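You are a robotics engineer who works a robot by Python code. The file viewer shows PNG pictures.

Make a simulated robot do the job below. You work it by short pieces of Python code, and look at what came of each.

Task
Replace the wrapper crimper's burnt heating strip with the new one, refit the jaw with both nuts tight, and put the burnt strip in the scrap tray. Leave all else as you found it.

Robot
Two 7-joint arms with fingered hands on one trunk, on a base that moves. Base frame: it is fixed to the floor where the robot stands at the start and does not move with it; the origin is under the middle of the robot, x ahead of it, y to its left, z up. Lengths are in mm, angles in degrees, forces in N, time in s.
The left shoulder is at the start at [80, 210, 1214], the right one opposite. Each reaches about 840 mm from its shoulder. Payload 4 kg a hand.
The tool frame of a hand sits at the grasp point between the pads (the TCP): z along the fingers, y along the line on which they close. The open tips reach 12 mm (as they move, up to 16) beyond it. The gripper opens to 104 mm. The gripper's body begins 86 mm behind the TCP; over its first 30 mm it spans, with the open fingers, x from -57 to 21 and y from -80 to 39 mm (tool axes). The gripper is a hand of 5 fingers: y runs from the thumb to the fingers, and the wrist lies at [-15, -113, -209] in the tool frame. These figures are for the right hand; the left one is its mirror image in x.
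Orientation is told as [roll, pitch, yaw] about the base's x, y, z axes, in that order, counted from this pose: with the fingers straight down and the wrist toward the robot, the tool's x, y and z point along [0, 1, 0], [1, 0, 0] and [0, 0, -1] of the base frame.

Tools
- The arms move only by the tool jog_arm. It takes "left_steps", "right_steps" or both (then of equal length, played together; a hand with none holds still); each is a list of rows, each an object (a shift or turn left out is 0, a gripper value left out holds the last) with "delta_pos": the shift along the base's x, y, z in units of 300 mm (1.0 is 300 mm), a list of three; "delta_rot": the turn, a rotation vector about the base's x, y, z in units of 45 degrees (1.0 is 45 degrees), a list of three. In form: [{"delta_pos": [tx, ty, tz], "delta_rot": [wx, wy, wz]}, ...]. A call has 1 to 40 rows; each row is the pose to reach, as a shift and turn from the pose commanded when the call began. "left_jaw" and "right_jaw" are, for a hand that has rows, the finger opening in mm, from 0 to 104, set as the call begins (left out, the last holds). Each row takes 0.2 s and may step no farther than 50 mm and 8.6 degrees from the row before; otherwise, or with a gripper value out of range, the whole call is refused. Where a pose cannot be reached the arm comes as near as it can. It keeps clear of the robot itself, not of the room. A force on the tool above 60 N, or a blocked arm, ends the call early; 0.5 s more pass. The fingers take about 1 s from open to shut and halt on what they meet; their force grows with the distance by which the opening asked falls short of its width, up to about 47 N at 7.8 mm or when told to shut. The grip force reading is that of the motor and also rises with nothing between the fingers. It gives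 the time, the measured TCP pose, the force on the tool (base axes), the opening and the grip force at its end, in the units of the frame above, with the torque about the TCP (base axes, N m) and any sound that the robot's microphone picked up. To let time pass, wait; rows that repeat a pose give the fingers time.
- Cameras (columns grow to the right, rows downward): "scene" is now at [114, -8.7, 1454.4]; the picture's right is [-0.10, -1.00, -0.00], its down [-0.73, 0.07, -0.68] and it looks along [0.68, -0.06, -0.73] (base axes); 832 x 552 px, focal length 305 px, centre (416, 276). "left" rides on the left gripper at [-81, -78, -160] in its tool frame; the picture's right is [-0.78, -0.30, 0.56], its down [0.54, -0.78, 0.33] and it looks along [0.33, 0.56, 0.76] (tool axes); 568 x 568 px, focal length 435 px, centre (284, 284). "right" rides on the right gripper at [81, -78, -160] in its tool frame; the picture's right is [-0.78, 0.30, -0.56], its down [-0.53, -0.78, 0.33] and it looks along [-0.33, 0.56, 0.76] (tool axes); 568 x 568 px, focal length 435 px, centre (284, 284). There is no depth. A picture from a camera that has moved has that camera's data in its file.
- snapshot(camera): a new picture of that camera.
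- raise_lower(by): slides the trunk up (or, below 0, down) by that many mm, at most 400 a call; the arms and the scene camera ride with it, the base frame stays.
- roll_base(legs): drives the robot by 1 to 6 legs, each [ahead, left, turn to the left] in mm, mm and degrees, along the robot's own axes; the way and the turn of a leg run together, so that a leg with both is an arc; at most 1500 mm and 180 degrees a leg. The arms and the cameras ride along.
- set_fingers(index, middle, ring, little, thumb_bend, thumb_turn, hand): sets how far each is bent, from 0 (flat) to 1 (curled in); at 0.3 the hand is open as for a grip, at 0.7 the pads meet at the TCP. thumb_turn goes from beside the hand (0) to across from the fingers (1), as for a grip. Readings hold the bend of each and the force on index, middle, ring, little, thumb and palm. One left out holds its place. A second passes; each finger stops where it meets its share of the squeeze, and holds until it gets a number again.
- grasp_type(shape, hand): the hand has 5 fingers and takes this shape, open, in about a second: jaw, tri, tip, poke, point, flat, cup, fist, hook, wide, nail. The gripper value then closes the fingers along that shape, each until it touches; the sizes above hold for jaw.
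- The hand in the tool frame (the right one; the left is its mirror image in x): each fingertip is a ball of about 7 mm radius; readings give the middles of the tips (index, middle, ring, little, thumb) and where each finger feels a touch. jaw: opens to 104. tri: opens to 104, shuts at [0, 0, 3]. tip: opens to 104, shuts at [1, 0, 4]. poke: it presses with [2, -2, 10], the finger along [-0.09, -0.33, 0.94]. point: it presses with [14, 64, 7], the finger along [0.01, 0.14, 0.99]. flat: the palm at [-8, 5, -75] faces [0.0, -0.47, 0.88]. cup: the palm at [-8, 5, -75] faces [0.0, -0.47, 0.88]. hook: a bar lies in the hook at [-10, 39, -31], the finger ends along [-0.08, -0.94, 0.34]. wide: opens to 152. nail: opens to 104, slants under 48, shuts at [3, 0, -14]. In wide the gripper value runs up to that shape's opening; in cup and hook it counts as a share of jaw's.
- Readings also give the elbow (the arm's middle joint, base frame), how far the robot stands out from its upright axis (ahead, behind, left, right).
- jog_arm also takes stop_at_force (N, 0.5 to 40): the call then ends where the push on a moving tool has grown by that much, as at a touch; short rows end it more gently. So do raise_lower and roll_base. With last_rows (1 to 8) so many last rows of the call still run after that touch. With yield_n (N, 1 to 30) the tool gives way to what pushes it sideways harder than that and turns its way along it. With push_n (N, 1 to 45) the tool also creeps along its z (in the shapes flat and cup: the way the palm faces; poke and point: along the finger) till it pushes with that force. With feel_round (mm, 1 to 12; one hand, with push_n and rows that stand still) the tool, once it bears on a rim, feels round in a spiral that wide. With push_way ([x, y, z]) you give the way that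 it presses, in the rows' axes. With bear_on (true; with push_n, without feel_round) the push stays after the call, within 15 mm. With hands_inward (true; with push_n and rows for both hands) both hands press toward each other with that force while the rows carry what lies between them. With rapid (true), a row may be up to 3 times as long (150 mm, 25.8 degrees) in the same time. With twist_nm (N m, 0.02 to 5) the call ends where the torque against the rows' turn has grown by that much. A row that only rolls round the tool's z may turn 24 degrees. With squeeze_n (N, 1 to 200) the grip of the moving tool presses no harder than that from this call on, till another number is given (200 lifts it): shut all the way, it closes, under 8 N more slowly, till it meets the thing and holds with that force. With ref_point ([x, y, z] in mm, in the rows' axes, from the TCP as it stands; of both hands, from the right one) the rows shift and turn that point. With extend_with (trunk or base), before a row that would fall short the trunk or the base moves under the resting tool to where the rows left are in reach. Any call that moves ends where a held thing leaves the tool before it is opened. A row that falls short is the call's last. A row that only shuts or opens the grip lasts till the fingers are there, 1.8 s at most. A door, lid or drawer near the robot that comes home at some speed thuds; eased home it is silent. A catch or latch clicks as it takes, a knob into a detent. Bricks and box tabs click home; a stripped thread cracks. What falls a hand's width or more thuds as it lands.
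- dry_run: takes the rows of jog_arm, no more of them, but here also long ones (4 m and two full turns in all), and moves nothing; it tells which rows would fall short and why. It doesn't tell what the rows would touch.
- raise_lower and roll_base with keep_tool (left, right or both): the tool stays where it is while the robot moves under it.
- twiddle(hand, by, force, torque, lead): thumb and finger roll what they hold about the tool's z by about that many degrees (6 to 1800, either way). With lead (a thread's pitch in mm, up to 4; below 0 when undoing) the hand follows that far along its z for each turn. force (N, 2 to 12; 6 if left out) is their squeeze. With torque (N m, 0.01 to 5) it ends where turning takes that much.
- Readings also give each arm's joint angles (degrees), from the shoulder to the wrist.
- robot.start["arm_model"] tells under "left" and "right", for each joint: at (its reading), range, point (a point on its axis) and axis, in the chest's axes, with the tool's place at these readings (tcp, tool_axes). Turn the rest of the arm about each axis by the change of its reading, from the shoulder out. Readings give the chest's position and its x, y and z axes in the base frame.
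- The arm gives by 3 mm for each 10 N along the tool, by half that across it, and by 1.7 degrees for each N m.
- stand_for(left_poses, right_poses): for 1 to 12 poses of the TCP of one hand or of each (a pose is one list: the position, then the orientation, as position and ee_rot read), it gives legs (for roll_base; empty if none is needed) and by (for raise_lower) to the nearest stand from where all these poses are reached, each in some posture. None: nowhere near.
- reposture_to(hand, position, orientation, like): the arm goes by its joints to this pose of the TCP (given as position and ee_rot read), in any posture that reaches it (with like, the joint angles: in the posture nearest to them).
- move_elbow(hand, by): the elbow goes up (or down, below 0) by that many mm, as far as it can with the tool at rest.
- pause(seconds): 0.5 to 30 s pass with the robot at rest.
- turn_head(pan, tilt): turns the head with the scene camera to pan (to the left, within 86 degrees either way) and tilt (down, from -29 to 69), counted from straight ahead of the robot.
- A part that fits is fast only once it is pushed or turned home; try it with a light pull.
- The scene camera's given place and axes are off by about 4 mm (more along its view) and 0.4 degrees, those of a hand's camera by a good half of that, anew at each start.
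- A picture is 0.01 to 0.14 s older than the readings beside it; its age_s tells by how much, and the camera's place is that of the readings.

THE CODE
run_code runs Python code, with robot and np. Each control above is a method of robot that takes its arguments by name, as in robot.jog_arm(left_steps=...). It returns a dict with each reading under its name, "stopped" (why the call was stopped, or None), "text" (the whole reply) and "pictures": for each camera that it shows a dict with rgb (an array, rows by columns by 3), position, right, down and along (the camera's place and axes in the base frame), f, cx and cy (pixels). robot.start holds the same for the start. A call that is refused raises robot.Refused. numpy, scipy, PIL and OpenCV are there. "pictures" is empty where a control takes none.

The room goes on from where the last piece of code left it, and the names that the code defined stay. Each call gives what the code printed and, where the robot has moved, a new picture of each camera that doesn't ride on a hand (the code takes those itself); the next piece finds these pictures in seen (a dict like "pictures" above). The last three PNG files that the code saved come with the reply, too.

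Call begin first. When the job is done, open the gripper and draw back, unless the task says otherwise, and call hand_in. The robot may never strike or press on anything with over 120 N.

Request:
begin()

```text
The code runs in /workdir/runs/start0.
clock: 0.0
left_position: [488.5, 104.9, 1034.3]
left_ee_rot: [0.0, 0.0, 0.0]
left_force: [0.9, 0.0, 0.4]
left_moment: [-0.01, 0.0, 0.0]
left_gripper_width: 103.5
left_grip_force: 0.1
left_shape: jaw
left_bend: [0.3, 0.3, 0.3, 0.3, 0.3, 0.97]
left_finger forces: [0.0, 0.0, 0.0, 0.0, 0.1, 0.0]
left_fingertips: [[-6.5, 58.2, 3.3], [12.1, 59.2, 4.2], [29.1, 59.9, -0.9], [43.4, 57.6, -19.1], [0.6, -58.6, 1.6]]
left_joint angles: [-12.8, 40.1, -5.3, 111.2, -8.1, -115.3, 12.1]
left_elbow: [254.7, 172.0, 974.0]
right_position: [480.6, -345.5, 1040.1]
right_ee_rot: [0.1, 0.1, 0.0]
right_force: [-0.1, 0.1, -0.3]
right_moment: [-0.03, 0.01, 0.02]
right_gripper_width: 103.7
right_grip_force: 0.1
right_shape: jaw
right_bend: [0.3, 0.3, 0.3, 0.3, 0.3, 0.97]
right_finger forces: [0.0, 0.1, 0.0, 0.0, 0.0, 0.0]
right_fingertips: [[5.9, 57.6, 3.1], [-10.5, 59.3, 4.4], [-27.5, 59.0, 0.1], [-42.9, 57.6, -18.7], [0.2, -58.2, 2.4]]
right_joint angles: [28.9, 42.9, -1.5, 107.3, 19.1, -115.0, -13.9]
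right_elbow: [247.0, -302.8, 983.8]
trunk travel left (down, up): [-589.0, 251.0]
robot x, y, heading: [-0.4, -0.4, -0.0]
stands out: [564.0, 270.0, 286.0, 408.0]
chest position: [3.8, -1.1, 1215.3]
chest axes: [[1.0, 0.0, -0.0026], [0.0, 1.0, 0.0007], [0.0026, -0.0007, 1.0]]
head pan, tilt: [-5.4, 47.0]
at 0 s; pictures: scene
```

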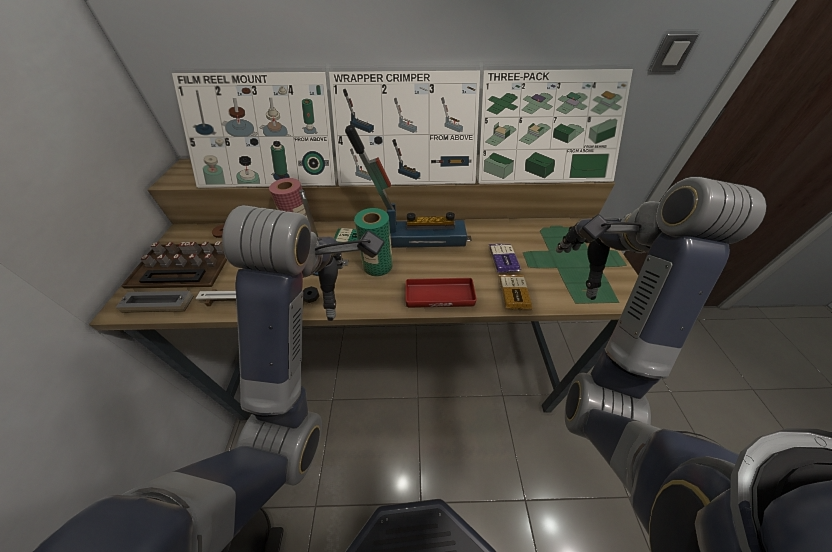

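```python
from PIL import Image
import cv2, json
print(robot.start.keys())
def save(rgb,name,crop=None,scale=1):
    im=Image.fromarray(np.asarray(rgb).astype(np.uint8))
    if crop: im=im.crop(crop)
    if scale!=1: im=im.resize((int(im.width*scale),int(im.height*scale)),Image.LANCZOS)
    im.save(name)
s0=robot.start['pictures']['scene']
save(s0['rgb'],'a.png',(100,50,660,340),2.5)
l=robot.snapshot(camera='left'); r=robot.snapshot(camera='right')
print(l.keys())
print({k:v for k,v in l['pictures']['left'].items() if k!='rgb'})
save(l['pictures']['left']['rgb'],'b.png',scale=1.5)
save(r['pictures']['right']['rgb'],'c.png',scale=1.5)
print(robot.start['arm_model'])
```

```text
dict_keys(['stopped', 'text', 'clock', 'left_position', 'left_ee_rot', 'left_force', 'left_moment', 'left_gripper_width', 'left_grip_force', 'left_shape', 'left_bend', 'left_finger forces', 'left_fingertips', 'left_joint angles', 'left_elbow', 'right_position', 'right_ee_rot', 'right_force', 'right_moment', 'right_gripper_width', 'right_grip_force', 'right_shape', 'right_bend', 'right_finger forces', 'right_fingertips', 'right_joint angles', 'right_elbow', 'trunk travel left (down, up)', 'robot x, y, heading', 'stands out', 'chest position', 'chest axes', 'head pan, tilt', 'pictures', 'arm_model'])
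dict_keys(['stopped', 'text', 'taken', 'pictures'])
{'position': array([ 410.6,   24.4, 1192.1]), 'right': array([-0.2971, -0.7751, -0.5576]), 'down': array([-0.7774,  0.5355, -0.3301]), 'along': array([ 0.5545,  0.3354, -0.7616]), 'f': 435.4, 'cx': 284.0, 'cy': 284.0, 'age_s': 0.037}
{'left': {'at': [-12.77, 40.07, -5.27, 111.16, -8.06, -115.3, 12.08], 'range': [[-107.0, 107.0], [-66.0, 124.0], [-147.0, 147.0], [2.0, 147.0], [-164.0, 164.0], [-115.0, 115.0], [-172.0, 172.0]], 'point': [[76.7, 210.9, 70.1], [76.9, 210.9, 0.1], [133.6, 198.0, -68.6], [251.4, 173.2, -241.8], [277.2, 159.6, -148.2], [368.0, 121.1, 30.4], [410.4, 121.1, -25.3]], 'axis': [[-0.0026, 0.0007, 1.0], [-0.221, -0.9753, 0.0001], [-0.6297, 0.1428, 0.7636], [-0.2885, -0.9557, -0.0592], [-0.4453, 0.1886, -0.8753], [-0.1667, -0.9779, -0.1259], [-0.605, 0.0006, 0.7962]], 'slides': [False, False, False, False, False, False, False], 'tcp': [482.3, 106.0, -178.4], 'tool_axes': [[0.0001, 1.0, -0.0007], [1.0, -0.0001, 0.004], [0.004, -0.0007, -1.0]]}, 'right': {'at': [28.9, 42.93, -1.49, 107.25, 19.06, -114.99, -13.89], 'range': [[-107.0, 107.0], [-66.0, 124.0], [-147.0, 147.0], [2.0, 147.0], [-164.0, 164.0], [-115.0, 115.0], [-172.0, 172.0]], 'point': [[76.7, -209.1, 70.4], [76.9, -209.1, 0.4], [130.7, -238.8, -65.3], [243.3, -301.4, -232.3], [270.7, -314.1, -139.0], [361.5, -358.5, 38.2], [403.8, -358.5, -17.5]], 'axis': [[0.0026, -0.0007, -1.0], [-0.4832, -0.8755, -0.0006], [0.5982, -0.3297, -0.7304], [-0.4665, -0.8844, 0.0171], [0.4449, -0.2178, 0.8687], [-0.1913, -0.9707, -0.1454], [0.6051, 0.0, -0.7961]], 'slides': [False, False, False, False, False, False, False], 'tcp': [475.8, -343.5, -170.6], 'tool_axes': [[0.0002, 1.0, 0.0002], [1.0, -0.0002, 0.0041], [0.0041, 0.0002, -1.0]]}}
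at 0 s; pictures: a.png, b.png, c.png
```

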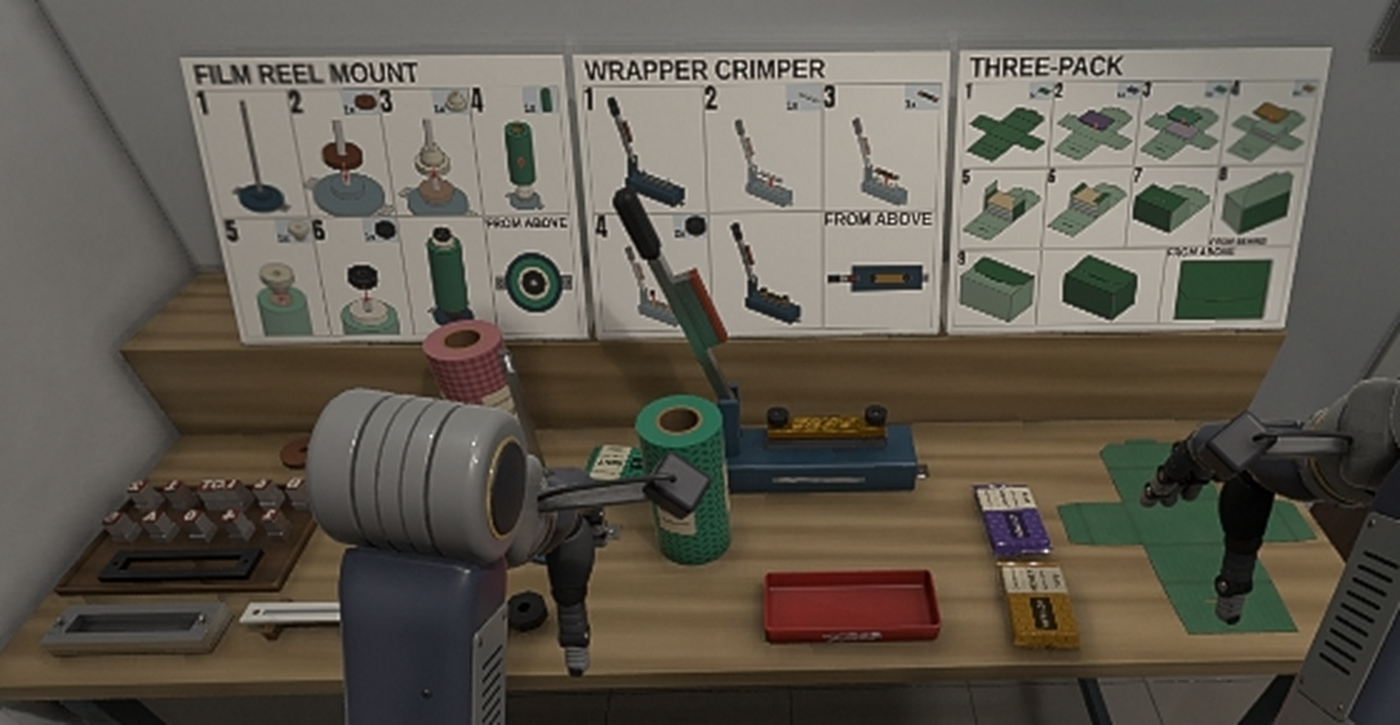

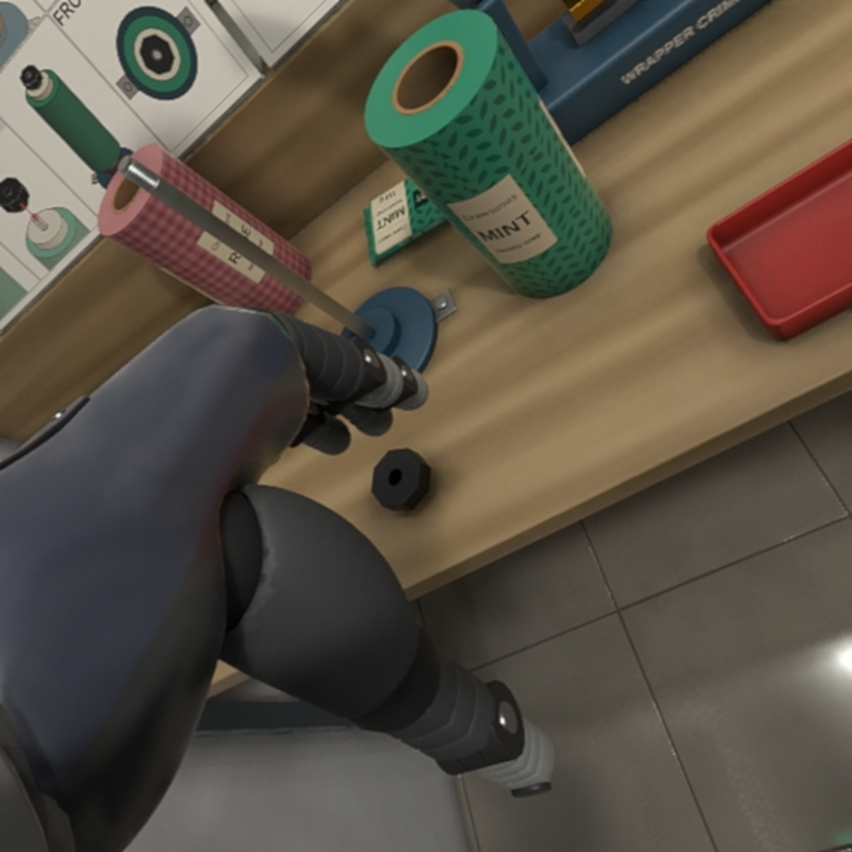

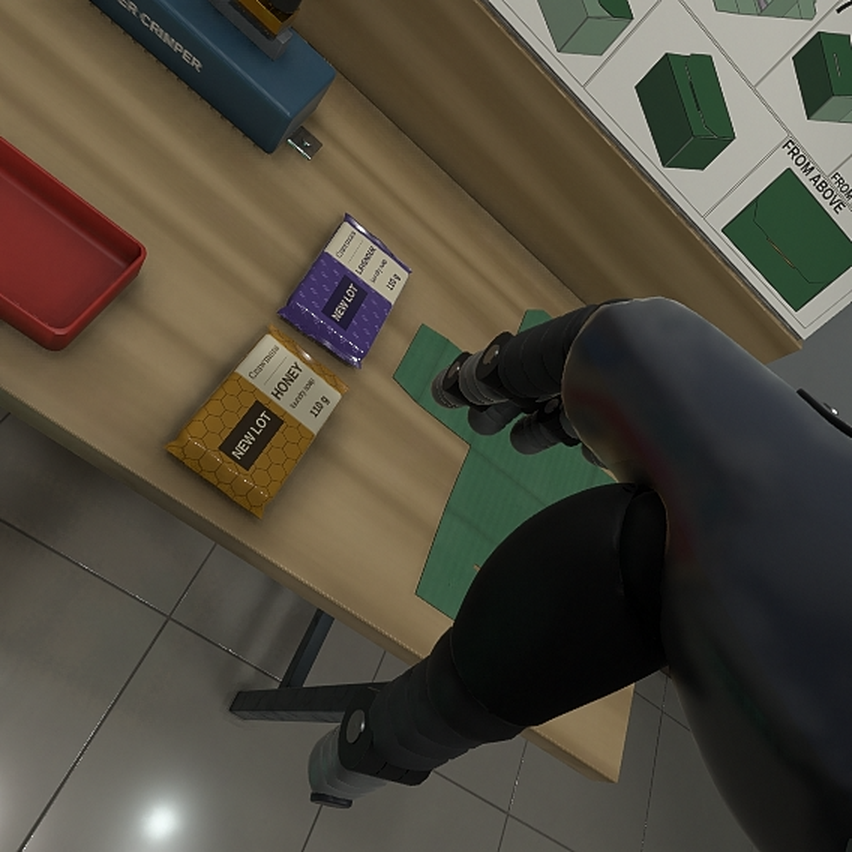

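```python
from scipy.spatial.transform import Rotation as Rot
np.set_printoptions(precision=1,suppress=True,linewidth=160)
def ray(p,u,v):
    d=np.array(p['along'])+np.array(p['right'])*(u-p['cx'])/p['f']+np.array(p['down'])*(v-p['cy'])/p['f']
    return np.array(p['position'],float),d/np.linalg.norm(d)
def onz(p,u,v,z):
    o,d=ray(p,u,v); return o+d*(z-o[2])/d[2]
def tri(*obs):
    A=np.zeros((3,3));b=np.zeros(3);R=[]
    for p,u,v in obs:
        o,d=ray(p,u,v);M=np.eye(3)-np.outer(d,d);A+=M;b+=M@o;R.append((o,M))
    x=np.linalg.solve(A,b)
    return x,np.array([np.linalg.norm(M@(x-o)) for o,M in R])
def proj(p,X):
    d=np.array(X,float)-np.array(p['position']);z=d@np.array(p['along'])
    return np.array([p['cx']+p['f']*(d@np.array(p['right']))/z,p['cy']+p['f']*(d@np.array(p['down']))/z])
L0=l['pictures']['left'];R0=r['pictures']['right']
def sc(u,v): return (s0,100+u/2.5,50+v/2.5)
print('tray FL top',tri(sc(766,630),(L0,780/1.5,325/1.5)))
print('tray BL top',tri(sc(765,573),(L0,709/1.5,235/1.5)))
print('tray BR top',tri(sc(934,571),(R0,146/1.5,250/1.5)))
print('black knob',tri(sc(527,606),(L0,396/1.5,477/1.5)))
print('mint top',tri(sc(679,420),(L0,428/1.5,78/1.5)))
print('pink top',tri(sc(462,339),(L0,128/1.5,190/1.5)))
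print('rod top',tri(sc(508,355),(L0,128/1.5,168/1.5)))
print('green corner',tri(sc(1058,506),(R0,423/1.5,324/1.5)))
print('green corner2',tri(sc(1187,632),(R0,416/1.5,594/1.5)))
print('crimper tab',tri(sc(922,472),(R0,305/1.5,143/1.5)))
print('crimper FR top',tri(sc(918,463),(R0,297/1.5,108/1.5)))
```

```text
tray FL top (array([577.2, -29.5, 862.8]), array([0.6, 0.6]))
tray BL top (array([641.5, -32. , 873.2]), array([1.4, 1.4]))
tray BR top (array([ 638.5, -209.9,  864. ]), array([1.1, 1.1]))
black knob (array([641.9, 212.9, 847.4]), array([1.8, 1.8]))
mint top (array([792.3,  44.7, 960.9]), array([1.6, 1.6]))
pink top (array([954.9, 301. , 975.6]), array([1.3, 1.3]))
rod top (array([ 785.9,  202.2, 1051.8]), array([2., 2.]))
green corner (array([ 744.8, -386.6,  841.4]), array([0.4, 0.4]))
green corner2 (array([ 552.6, -456.8,  838.1]), array([0.1, 0.1]))
crimper tab (array([ 825.7, -241.3,  837.6]), array([0.2, 0.2]))
crimper FR top (array([ 800.2, -226. ,  876.8]), array([1.9, 1.9]))
at 0 s; pictures: none, as the robot has not moved
```

```python
RB=np.array([[0,1,0],[1,0,0],[0,0,-1]],float).T
def Rof(e): return Rot.from_euler('xyz',e,degrees=True).as_matrix()@RB
def eof(R): return Rot.from_matrix(R@RB.T).as_euler('xyz',degrees=True)
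S={'st':robot.start}
def upd(o):
    if 'left_position' in o: S['st']=o
    return o
def pose(h):
    o=S['st']; return np.array(o[h+'_position'],float),Rof(o[h+'_ee_rot'])
def rep(h,o=None):
    o=o or S['st']
    print(h,'t',o['clock'],'pos',o[h+'_position'],'rot',o[h+'_ee_rot'],'F',o[h+'_force'],'M',o[h+'_moment'],'w',o[h+'_gripper_width'],'gf',o[h+'_grip_force'],'ff',o[h+'_finger forces'],'stop:',o['stopped'])
def mkrows(h,wps,step=35,astep=7,minrows=1):
    p0,R0_=pose(h);rows=[];pp,Rp=p0,R0_
    for (p,e) in wps:
        p=pp if p is None else np.array(p,float)
        R=Rp if e is None else (Rof(e) if np.shape(e)==(3,) else np.array(e))
        rv=Rot.from_matrix(R@Rp.T).as_rotvec()
        n=max(minrows,int(np.ceil(np.linalg.norm(p-pp)/step)),int(np.ceil(np.degrees(np.linalg.norm(rv))/astep)))
        for i in range(1,n+1):
            Ri=Rot.from_rotvec(rv*i/n).as_matrix()@Rp
            rows.append({'delta_pos':((pp+(p-pp)*i/n-p0)/300).tolist(),'delta_rot':(Rot.from_matrix(Ri@R0_.T).as_rotvec(degrees=True)/45).tolist()})
        pp,Rp=p,R
    return rows
def go(h,p=None,e=None,wps=None,step=35,astep=7,jaw=None,hold=0,quiet=False,**kw):
    rows=mkrows(h,wps or [(p,e)],step,astep)
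    rows+= [rows[-1]]*hold
    a={h+'_steps':rows}
    if jaw is not None: a[h+'_jaw']=jaw
    o=upd(robot.jog_arm(**a,**kw))
    if not quiet: rep(h,o)
    return o
def dry(h,p=None,e=None,wps=None):
    rows=mkrows(h,wps or [(p,e)],50,8.5)
    o=robot.dry_run(**{h+'_steps':rows}); print(o['text']); return o
def snap(c,name=None,crop=None,scale=1.5):
    p=robot.snapshot(camera=c)['pictures'][c]
    if name: save(p['rgb'],name,crop,scale)
    return p
dry('left',[470,330,1150],[0,0,0])
dry('right',[520,-200,1150],[0,-20,20])
```

```text
every row is in reach
left fingertips at the last pose, as now bent (base frame): [[526.0, 324.0, 1147.0], [527.0, 341.0, 1146.0], [528.0, 358.0, 1150.0], [525.0, 373.0, 1169.0], [409.0, 330.0, 1148.0]]
every row is in reach
right fingertips at the last pose, as now bent (base frame): [[570.0, -174.0, 1169.0], [577.0, -190.0, 1168.0], [581.0, -206.0, 1172.0], [578.0, -223.0, 1189.0], [468.0, -217.0, 1129.0]]
at 0 s; pictures: scene
```

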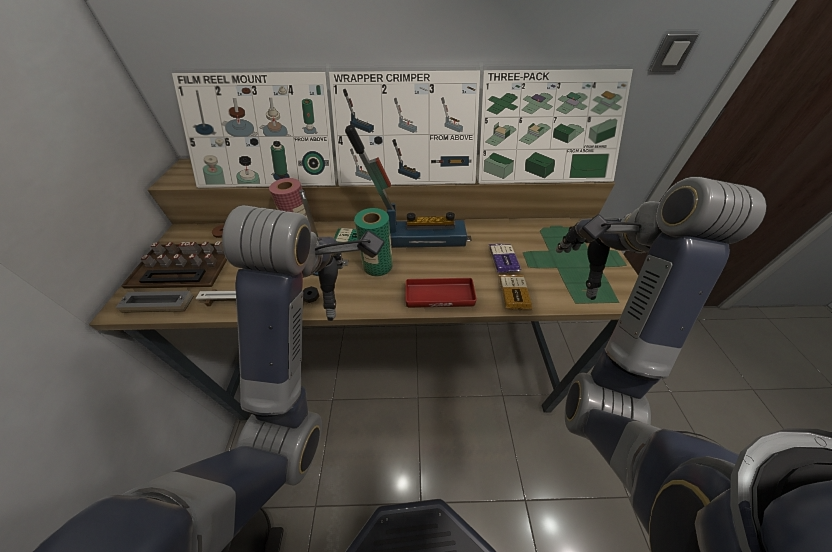

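```python
for uv in [(90,325),(620,316),(175,222),(215,296),(152,300),(170,275)]: print(uv,onz(s0,*uv,839))
go('left',[500,400,1060],[0,0,0])
go('right',[600,-200,1130],[0,-25,20])
L1=snap('left','a.png');R1=snap('right','b.png')
```

```text
(90, 325) [598.2 730.3 839. ]
(620, 316) [ 502.1 -548.   839. ]
(175, 222) [1000.9  704.9  839. ]
(215, 296) [662.5 463.3 839. ]
(152, 300) [664.2 619.7 839. ]
(170, 275) [751.8 613.4 839. ]
left t 2.9 pos [498.3, 403.6, 1059.4] rot [0.0, 0.0, 0.0] F [0.4, -0.3, -0.9] M [-0.02, 0.0, 0.01] w 103.5 gf 0.1 ff [0.1, 0.1, 0.1, 0.0, 0.0, 0.1] stop: None
right t 5.2 pos [597.8, -199.5, 1130.9] rot [-0.3, -24.8, 20.0] F [0.7, 0.3, 0.3] M [0.01, 0.0, 0.0] w 103.8 gf 0.1 ff [0.0, 0.0, 0.0, 0.1, 0.1, 0.0] stop: None
at 5 s; pictures: scene, a.png, b.png
```

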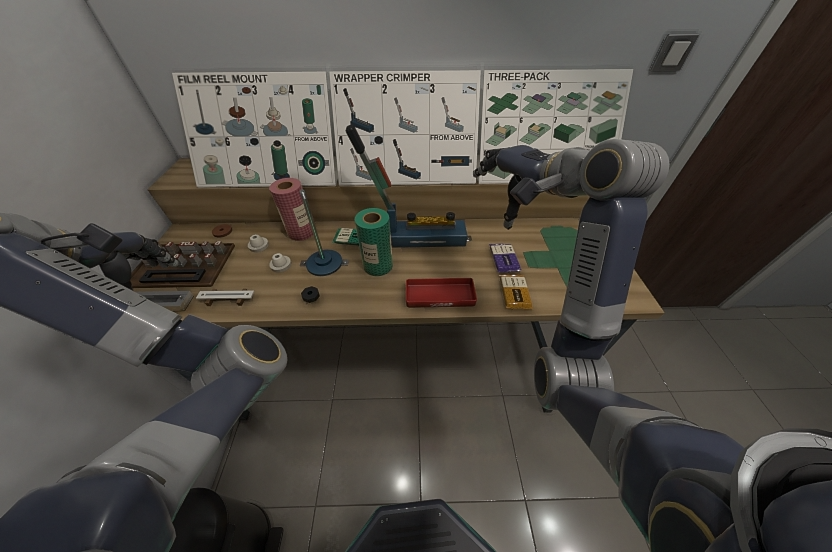

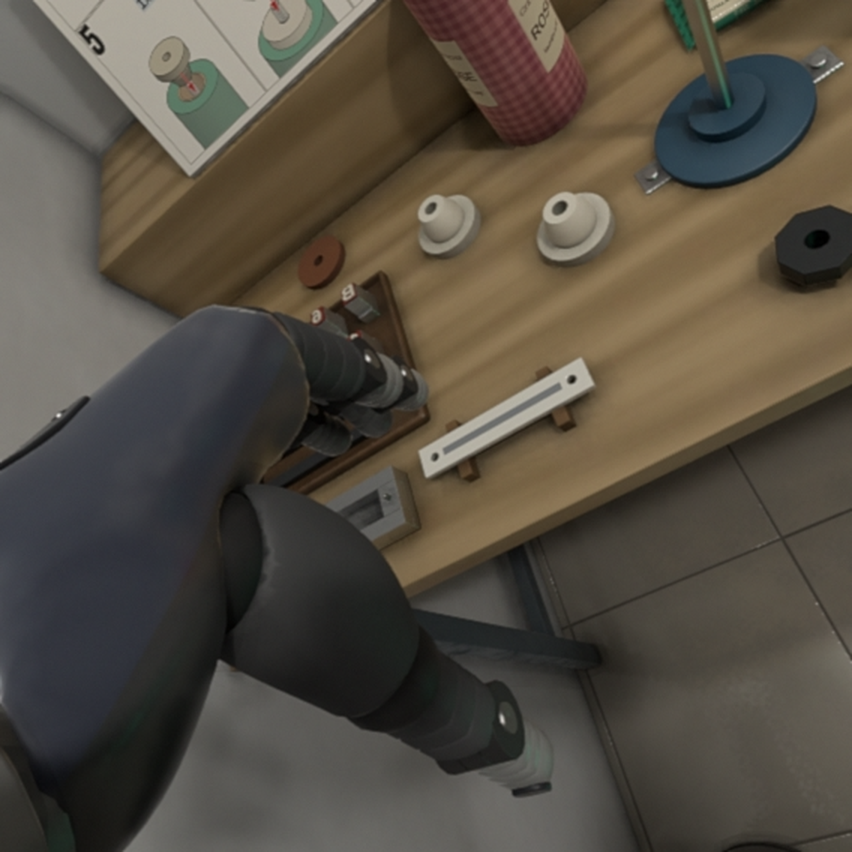

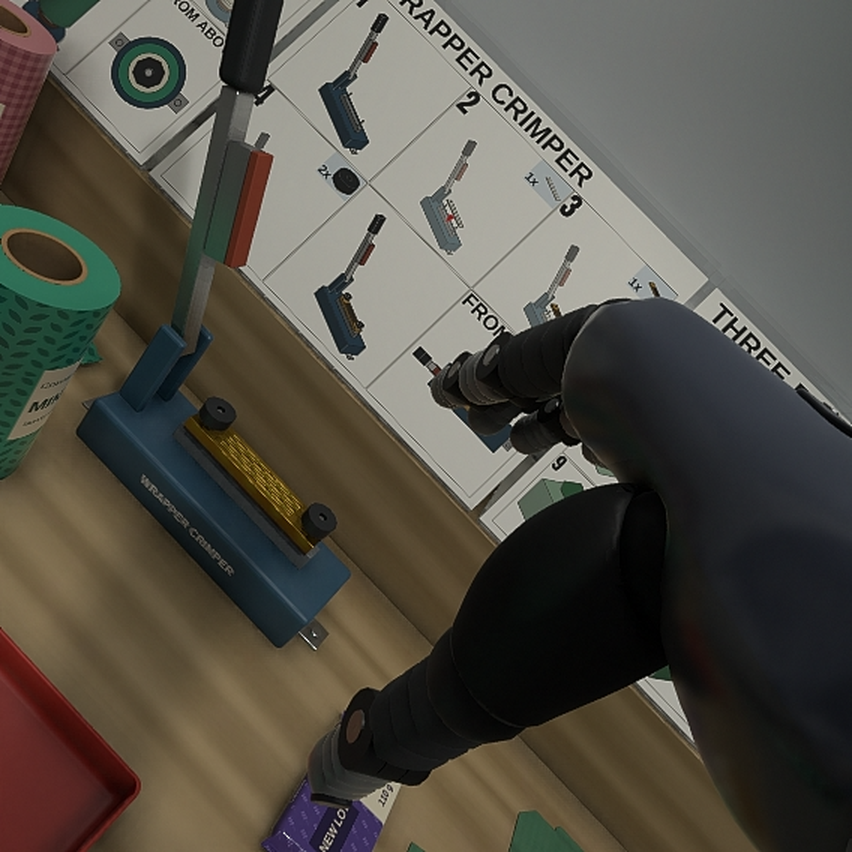

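```python
s1=seen['scene']
def h15(p,u,v): return (p,u/1.5,v/1.5)
print('nutL',tri(sc(778,412),h15(R1,218,410)))
print('nutR',tri(sc(876,410),h15(R1,321,516)))
print('poster TR',tri(sc(950,52),h15(R1,706,281)))
print('poster BR',tri(sc(940,332),h15(R1,472,510)))
print('poster BL',tri(sc(597,336),h15(R1,150,170)))
print('pad top',tri(sc(695,270),h15(R1,262,152)))
print('pad bot',tri(sc(724,343),h15(R1,236,266)))
print('grip bottom',tri(sc(648,256),h15(R1,243,88)))
print('hinge top',tri(sc(730,395),h15(R1,187,335)))
print('crimper FL top',tri((s1,392,236),h15(R1,88,408)))
print('tab',tri(h15(R0,305,143),h15(R1,314,634)))
print('strip holes',tri((s1,201,294.5),h15(L1,434,457)),tri((s1,246,293.5),h15(L1,572,380)))
print(onz(L1,434/1.5,457/1.5,855),onz(L1,572/1.5,380/1.5,855))
save(s1['rgb'],'a.png',(180,170,480,330),4)
save(R1['rgb'],'b.png',(40,200,260,450),4)
save(R1['rgb'],'c.png',(160,0,480,260),4)
```

```text
nutL (array([847.2, -65. , 921.3]), array([3., 3.]))
nutR (array([ 834.8, -178.4,  925.8]), array([2.5, 2.5]))
poster TR (array([1116.6, -287.3, 1213.7]), array([1., 1.]))
poster BR (array([ 940. , -272.2,  960.5]), array([1.9, 1.9]))
poster BL (array([970.8, 146.5, 961.7]), array([0.9, 0.9]))
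pad top (array([ 857.6,   17. , 1092.2]), array([2.7, 2.7]))
pad bot (array([ 863.1,   -7.6, 1009.7]), array([1., 1.]))
grip bottom (array([ 877.6,   62.3, 1103.7]), array([1.4, 1.4]))
hinge top (array([853.9, -10.2, 945.3]), array([1.6, 1.6]))
crimper FL top (array([789.8,  -5.3, 890.9]), array([5.2, 5.2]))
tab (array([ 823.5, -241.7,  840. ]), array([0.5, 0.5]))
strip holes (array([653.2, 483.4, 860.3]), array([1.7, 1.7])) (array([647.7, 374.7, 856.4]), array([0.2, 0.2]))
[658.3 485.1 855. ] [648.8 374.9 855. ]
at 5 s; pictures: a.png, b.png, c.png
```

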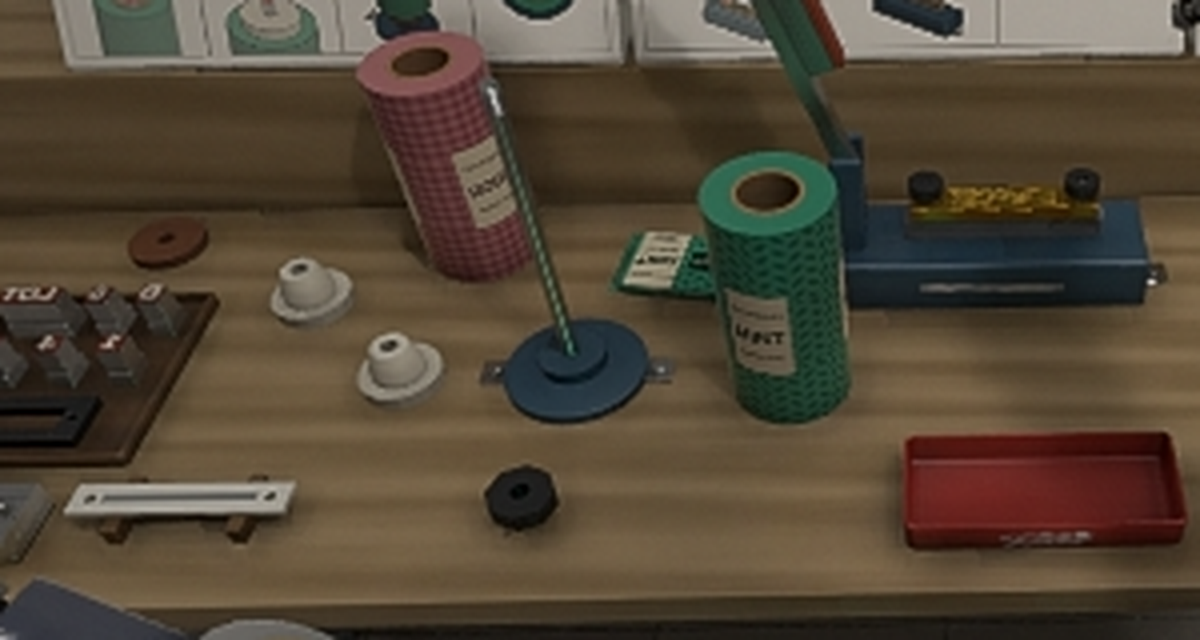

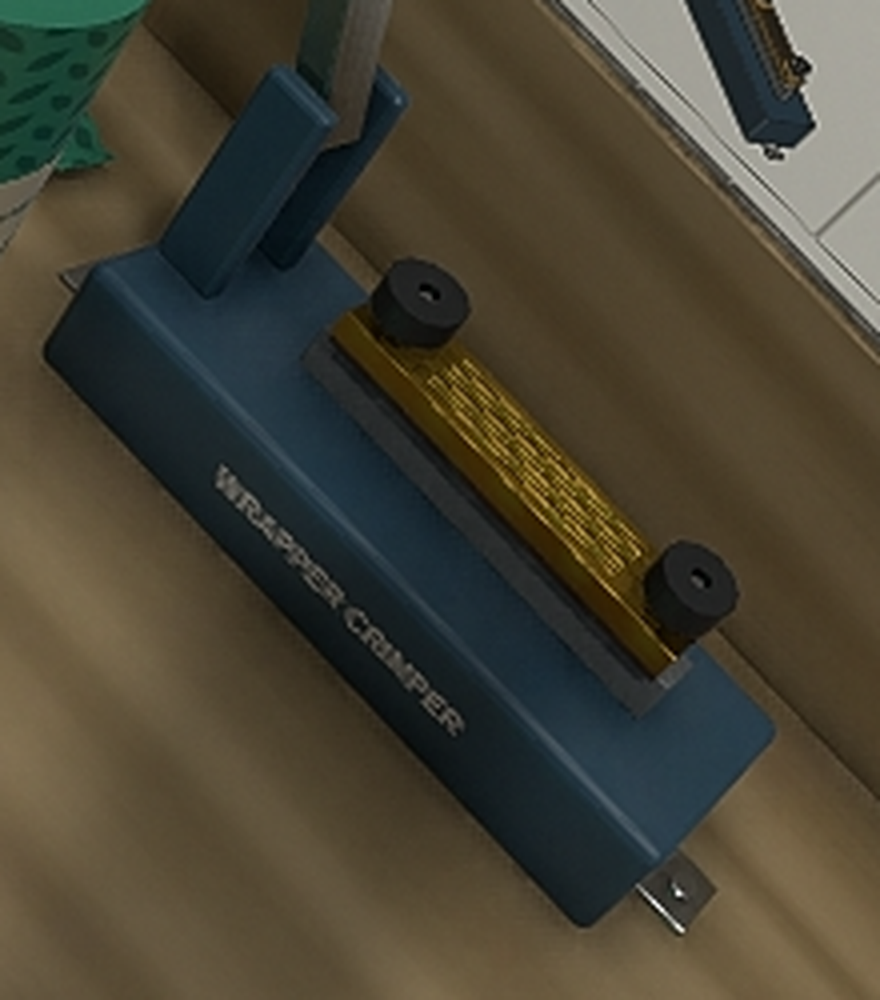

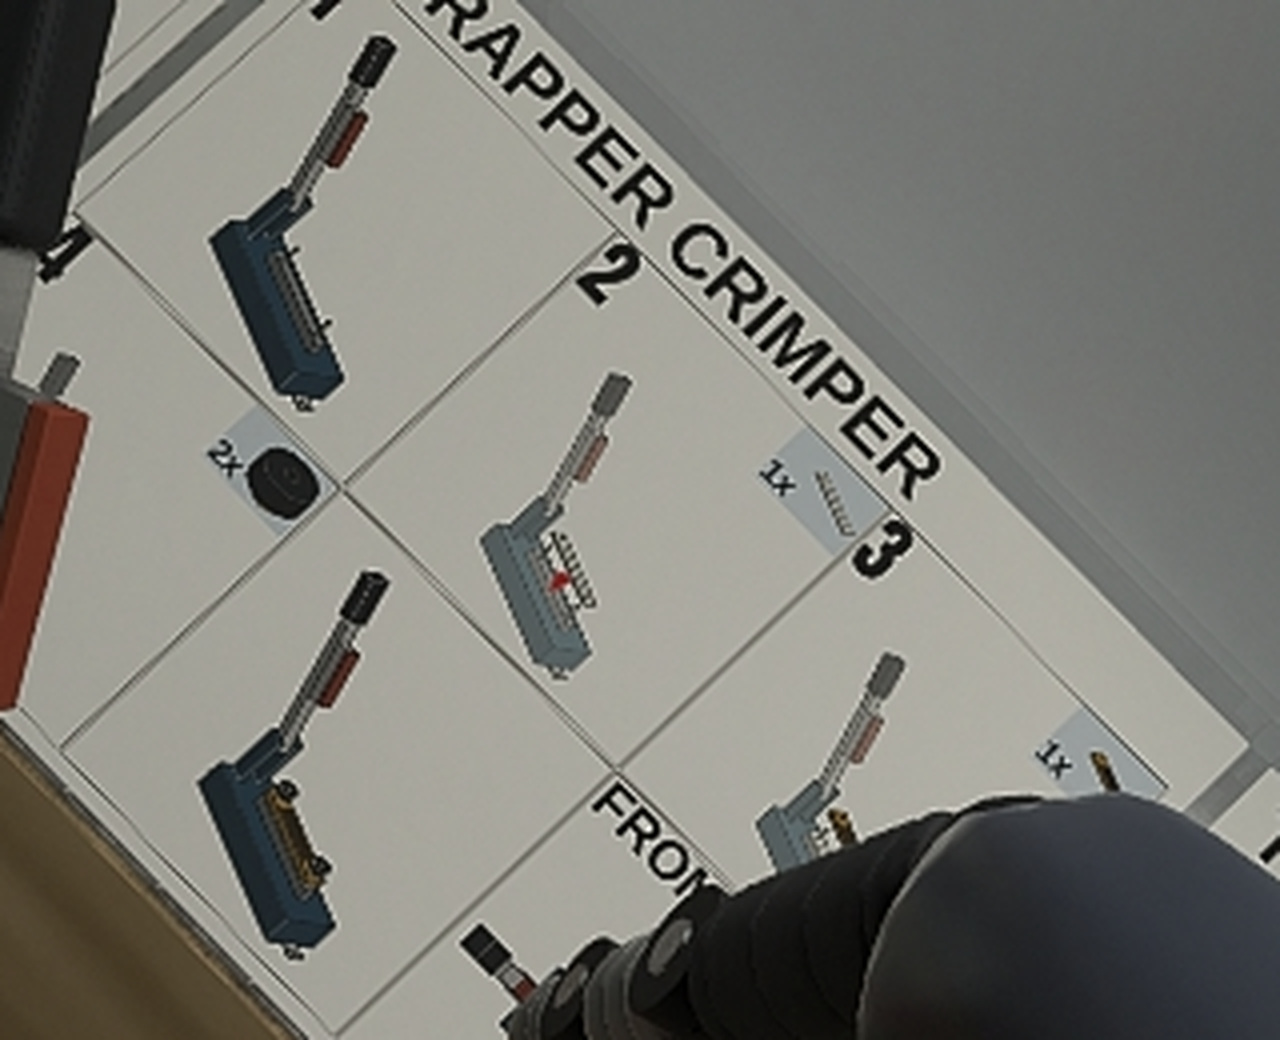

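```python
o=upd(robot.turn_head(pan=40,tilt=65))
p=snap('scene','a.png',scale=1.5)
pf=p
print(o['left_elbow'],o['right_elbow'],o['stands out'],o['chest position'],o['chest axes'])
o=upd(robot.turn_head(pan=-5,tilt=47))
print(robot.stand_for(right_poses=[[845,-66,900,0,0,-4],[835,-178,900,0,0,-4],[835,-178,1000,0,0,-4],[610,-120,870,0,0,-4]])['text'])
```

```text
[334.4, 214.7, 1053.0] [286.1, -260.2, 1003.8] [668.0, 270.0, 468.0, 326.0] [3.5, 0.4, 1214.2] [[1.0, 0.0, -0.0029], [0.0, 1.0, -0.0002], [0.0029, 0.0002, 1.0]]
legs: [[225.0, 0.0, 0.0]]
by: 0.0
at 8 s; pictures: scene, a.png
```

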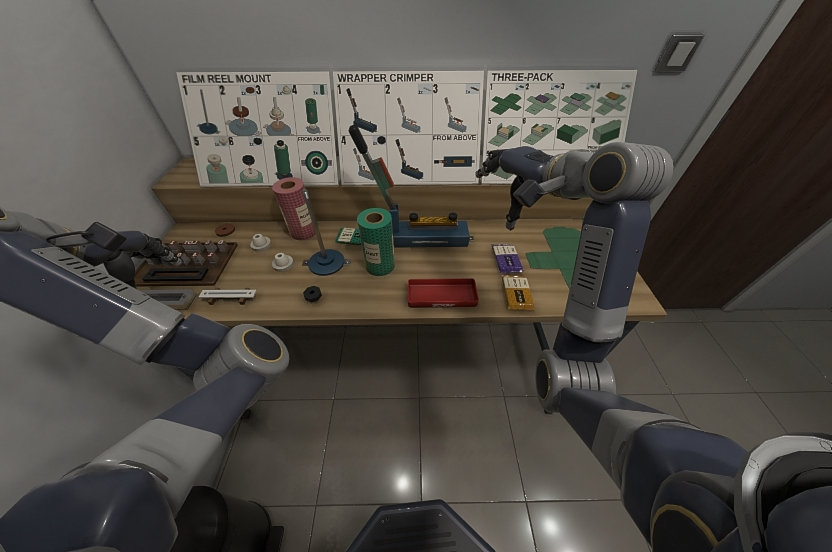

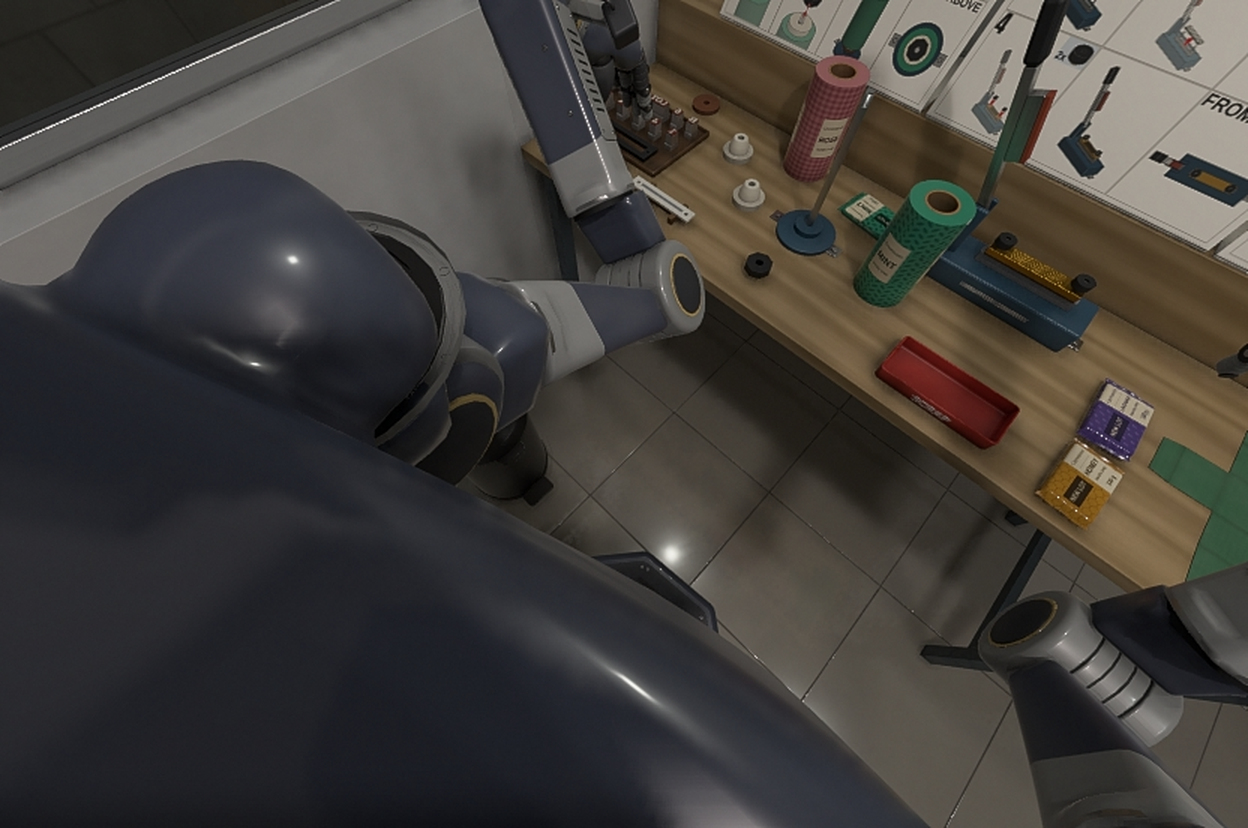

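```python
print(onz(pf,510/1.5,480/1.5,0))
o=upd(robot.raise_lower(by=60))
o=upd(robot.roll_base(legs=[[250,0,0]]))
print(o['text'])
R2=snap('right','a.png');L2=snap('left','b.png')
```

```text
[169.6 597.7   0. ]
clock: 12.1
left_position: [752.2, 402.6, 1118.0]
left_ee_rot: [0.0, 0.1, -0.1]
left_force: [-0.8, -0.7, 0.1]
left_moment: [-0.03, -0.01, -0.03]
left_gripper_width: 103.5
left_grip_force: 0.0
left_shape: jaw
left_bend: [0.3, 0.3, 0.3, 0.3, 0.3, 0.97]
left_finger forces: [0.1, 0.0, 0.1, 0.0, 0.0, 0.0]
left_fingertips: [[-6.5, 58.2, 3.3], [12.1, 59.2, 4.2], [29.1, 59.9, -0.9], [43.4, 57.6, -19.1], [0.6, -58.6, 1.6]]
left_joint angles: [4.3, 60.7, 42.1, 96.2, -15.2, -115.2, -49.2]
left_elbow: [586.7, 216.5, 1113.8]
right_position: [851.0, -202.3, 1190.3]
right_ee_rot: [0.0, -25.2, 20.0]
right_force: [0.6, -0.4, -0.2]
right_moment: [-0.01, -0.03, 0.01]
right_gripper_width: 103.8
right_grip_force: 0.0
right_shape: jaw
right_bend: [0.3, 0.3, 0.3, 0.3, 0.3, 0.97]
right_finger forces: [0.0, 0.0, 0.0, 0.0, 0.0, 0.1]
right_fingertips: [[5.9, 57.6, 3.1], [-10.5, 59.3, 4.4], [-27.5, 59.0, 0.1], [-42.9, 57.6, -18.7], [0.2, -58.2, 2.4]]
right_joint angles: [13.4, 49.5, -2.3, 100.9, 28.8, -91.1, -13.9]
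right_elbow: [540.8, -263.4, 1063.5]
trunk travel left (down, up): [-647.0, 193.0]
robot x, y, heading: [252.5, 1.6, 0.0]
stands out: [669.0, 270.0, 468.0, 326.0]
chest position: [258.0, 1.0, 1272.9]
chest axes: [[1.0, -0.0016, -0.0039], [0.0016, 1.0, -0.0002], [0.0039, 0.0002, 1.0]]
head pan, tilt: [-5.0, 46.9]
at 12 s; pictures: scene, a.png, b.png
```

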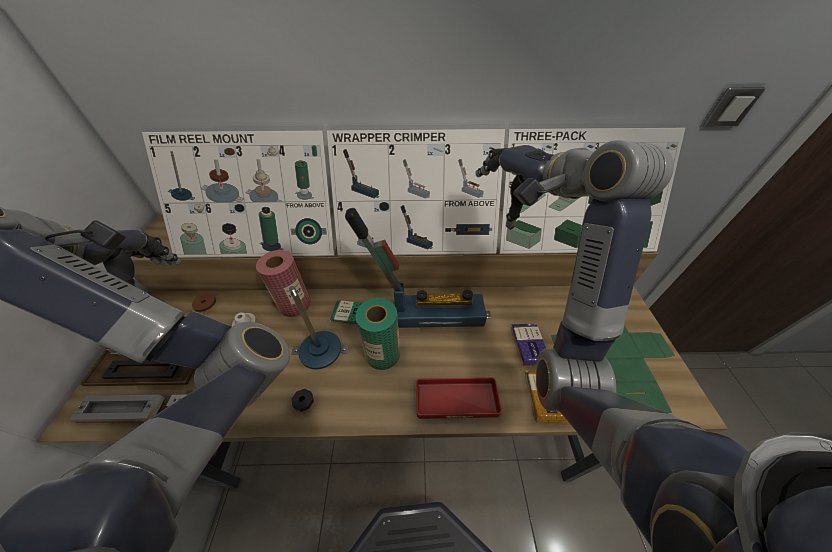

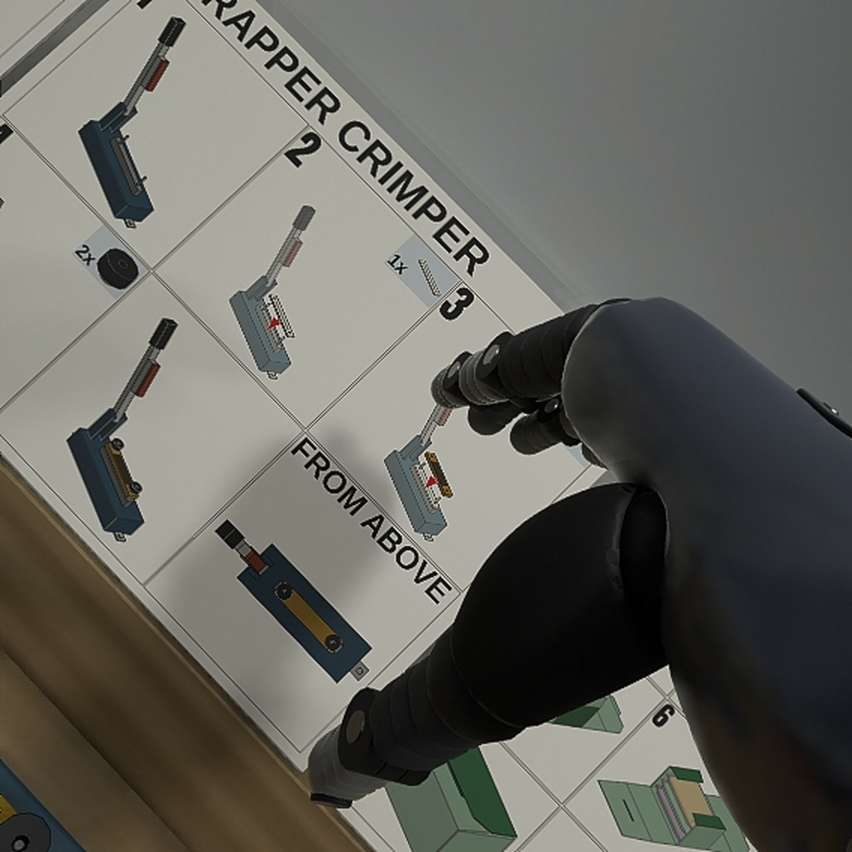

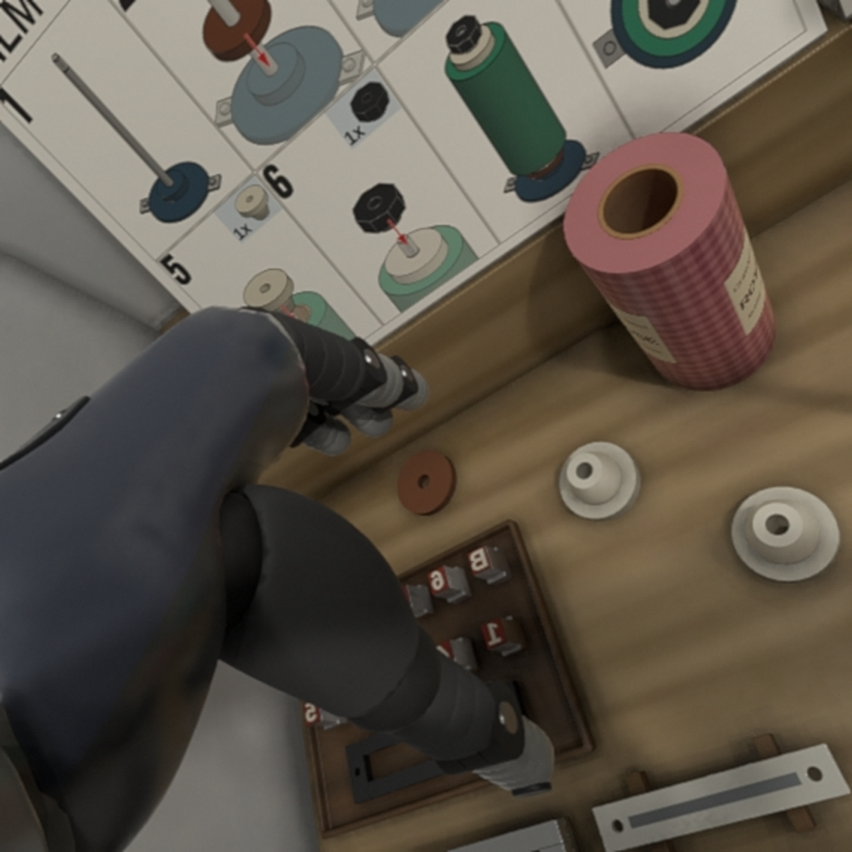

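```python
save(R2['rgb'],'c.png',(30,0,380,480),3)
go('right',[800,-200,1000],[0,0,-4])
R3=snap('right','a.png')
go('right',[760,-140,1000],[0,0,-4])
R4=snap('right','b.png')
```

```text
right t 14.5 pos [799.4, -198.4, 998.6] rot [0.0, 0.1, -4.0] F [0.2, -0.3, -0.3] M [0.0, -0.02, 0.02] w 103.8 gf 0.1 ff [0.1, 0.1, 0.0, 0.0, 0.0, 0.0] stop: None
right t 15.7 pos [762.2, -140.9, 1001.0] rot [-0.1, -0.1, -4.0] F [0.5, 0.1, -0.3] M [0.01, 0.01, -0.04] w 103.8 gf 0.0 ff [0.1, 0.0, 0.0, 0.0, 0.0, 0.1] stop: None
at 16 s; pictures: scene, c.png, a.png, b.png
```

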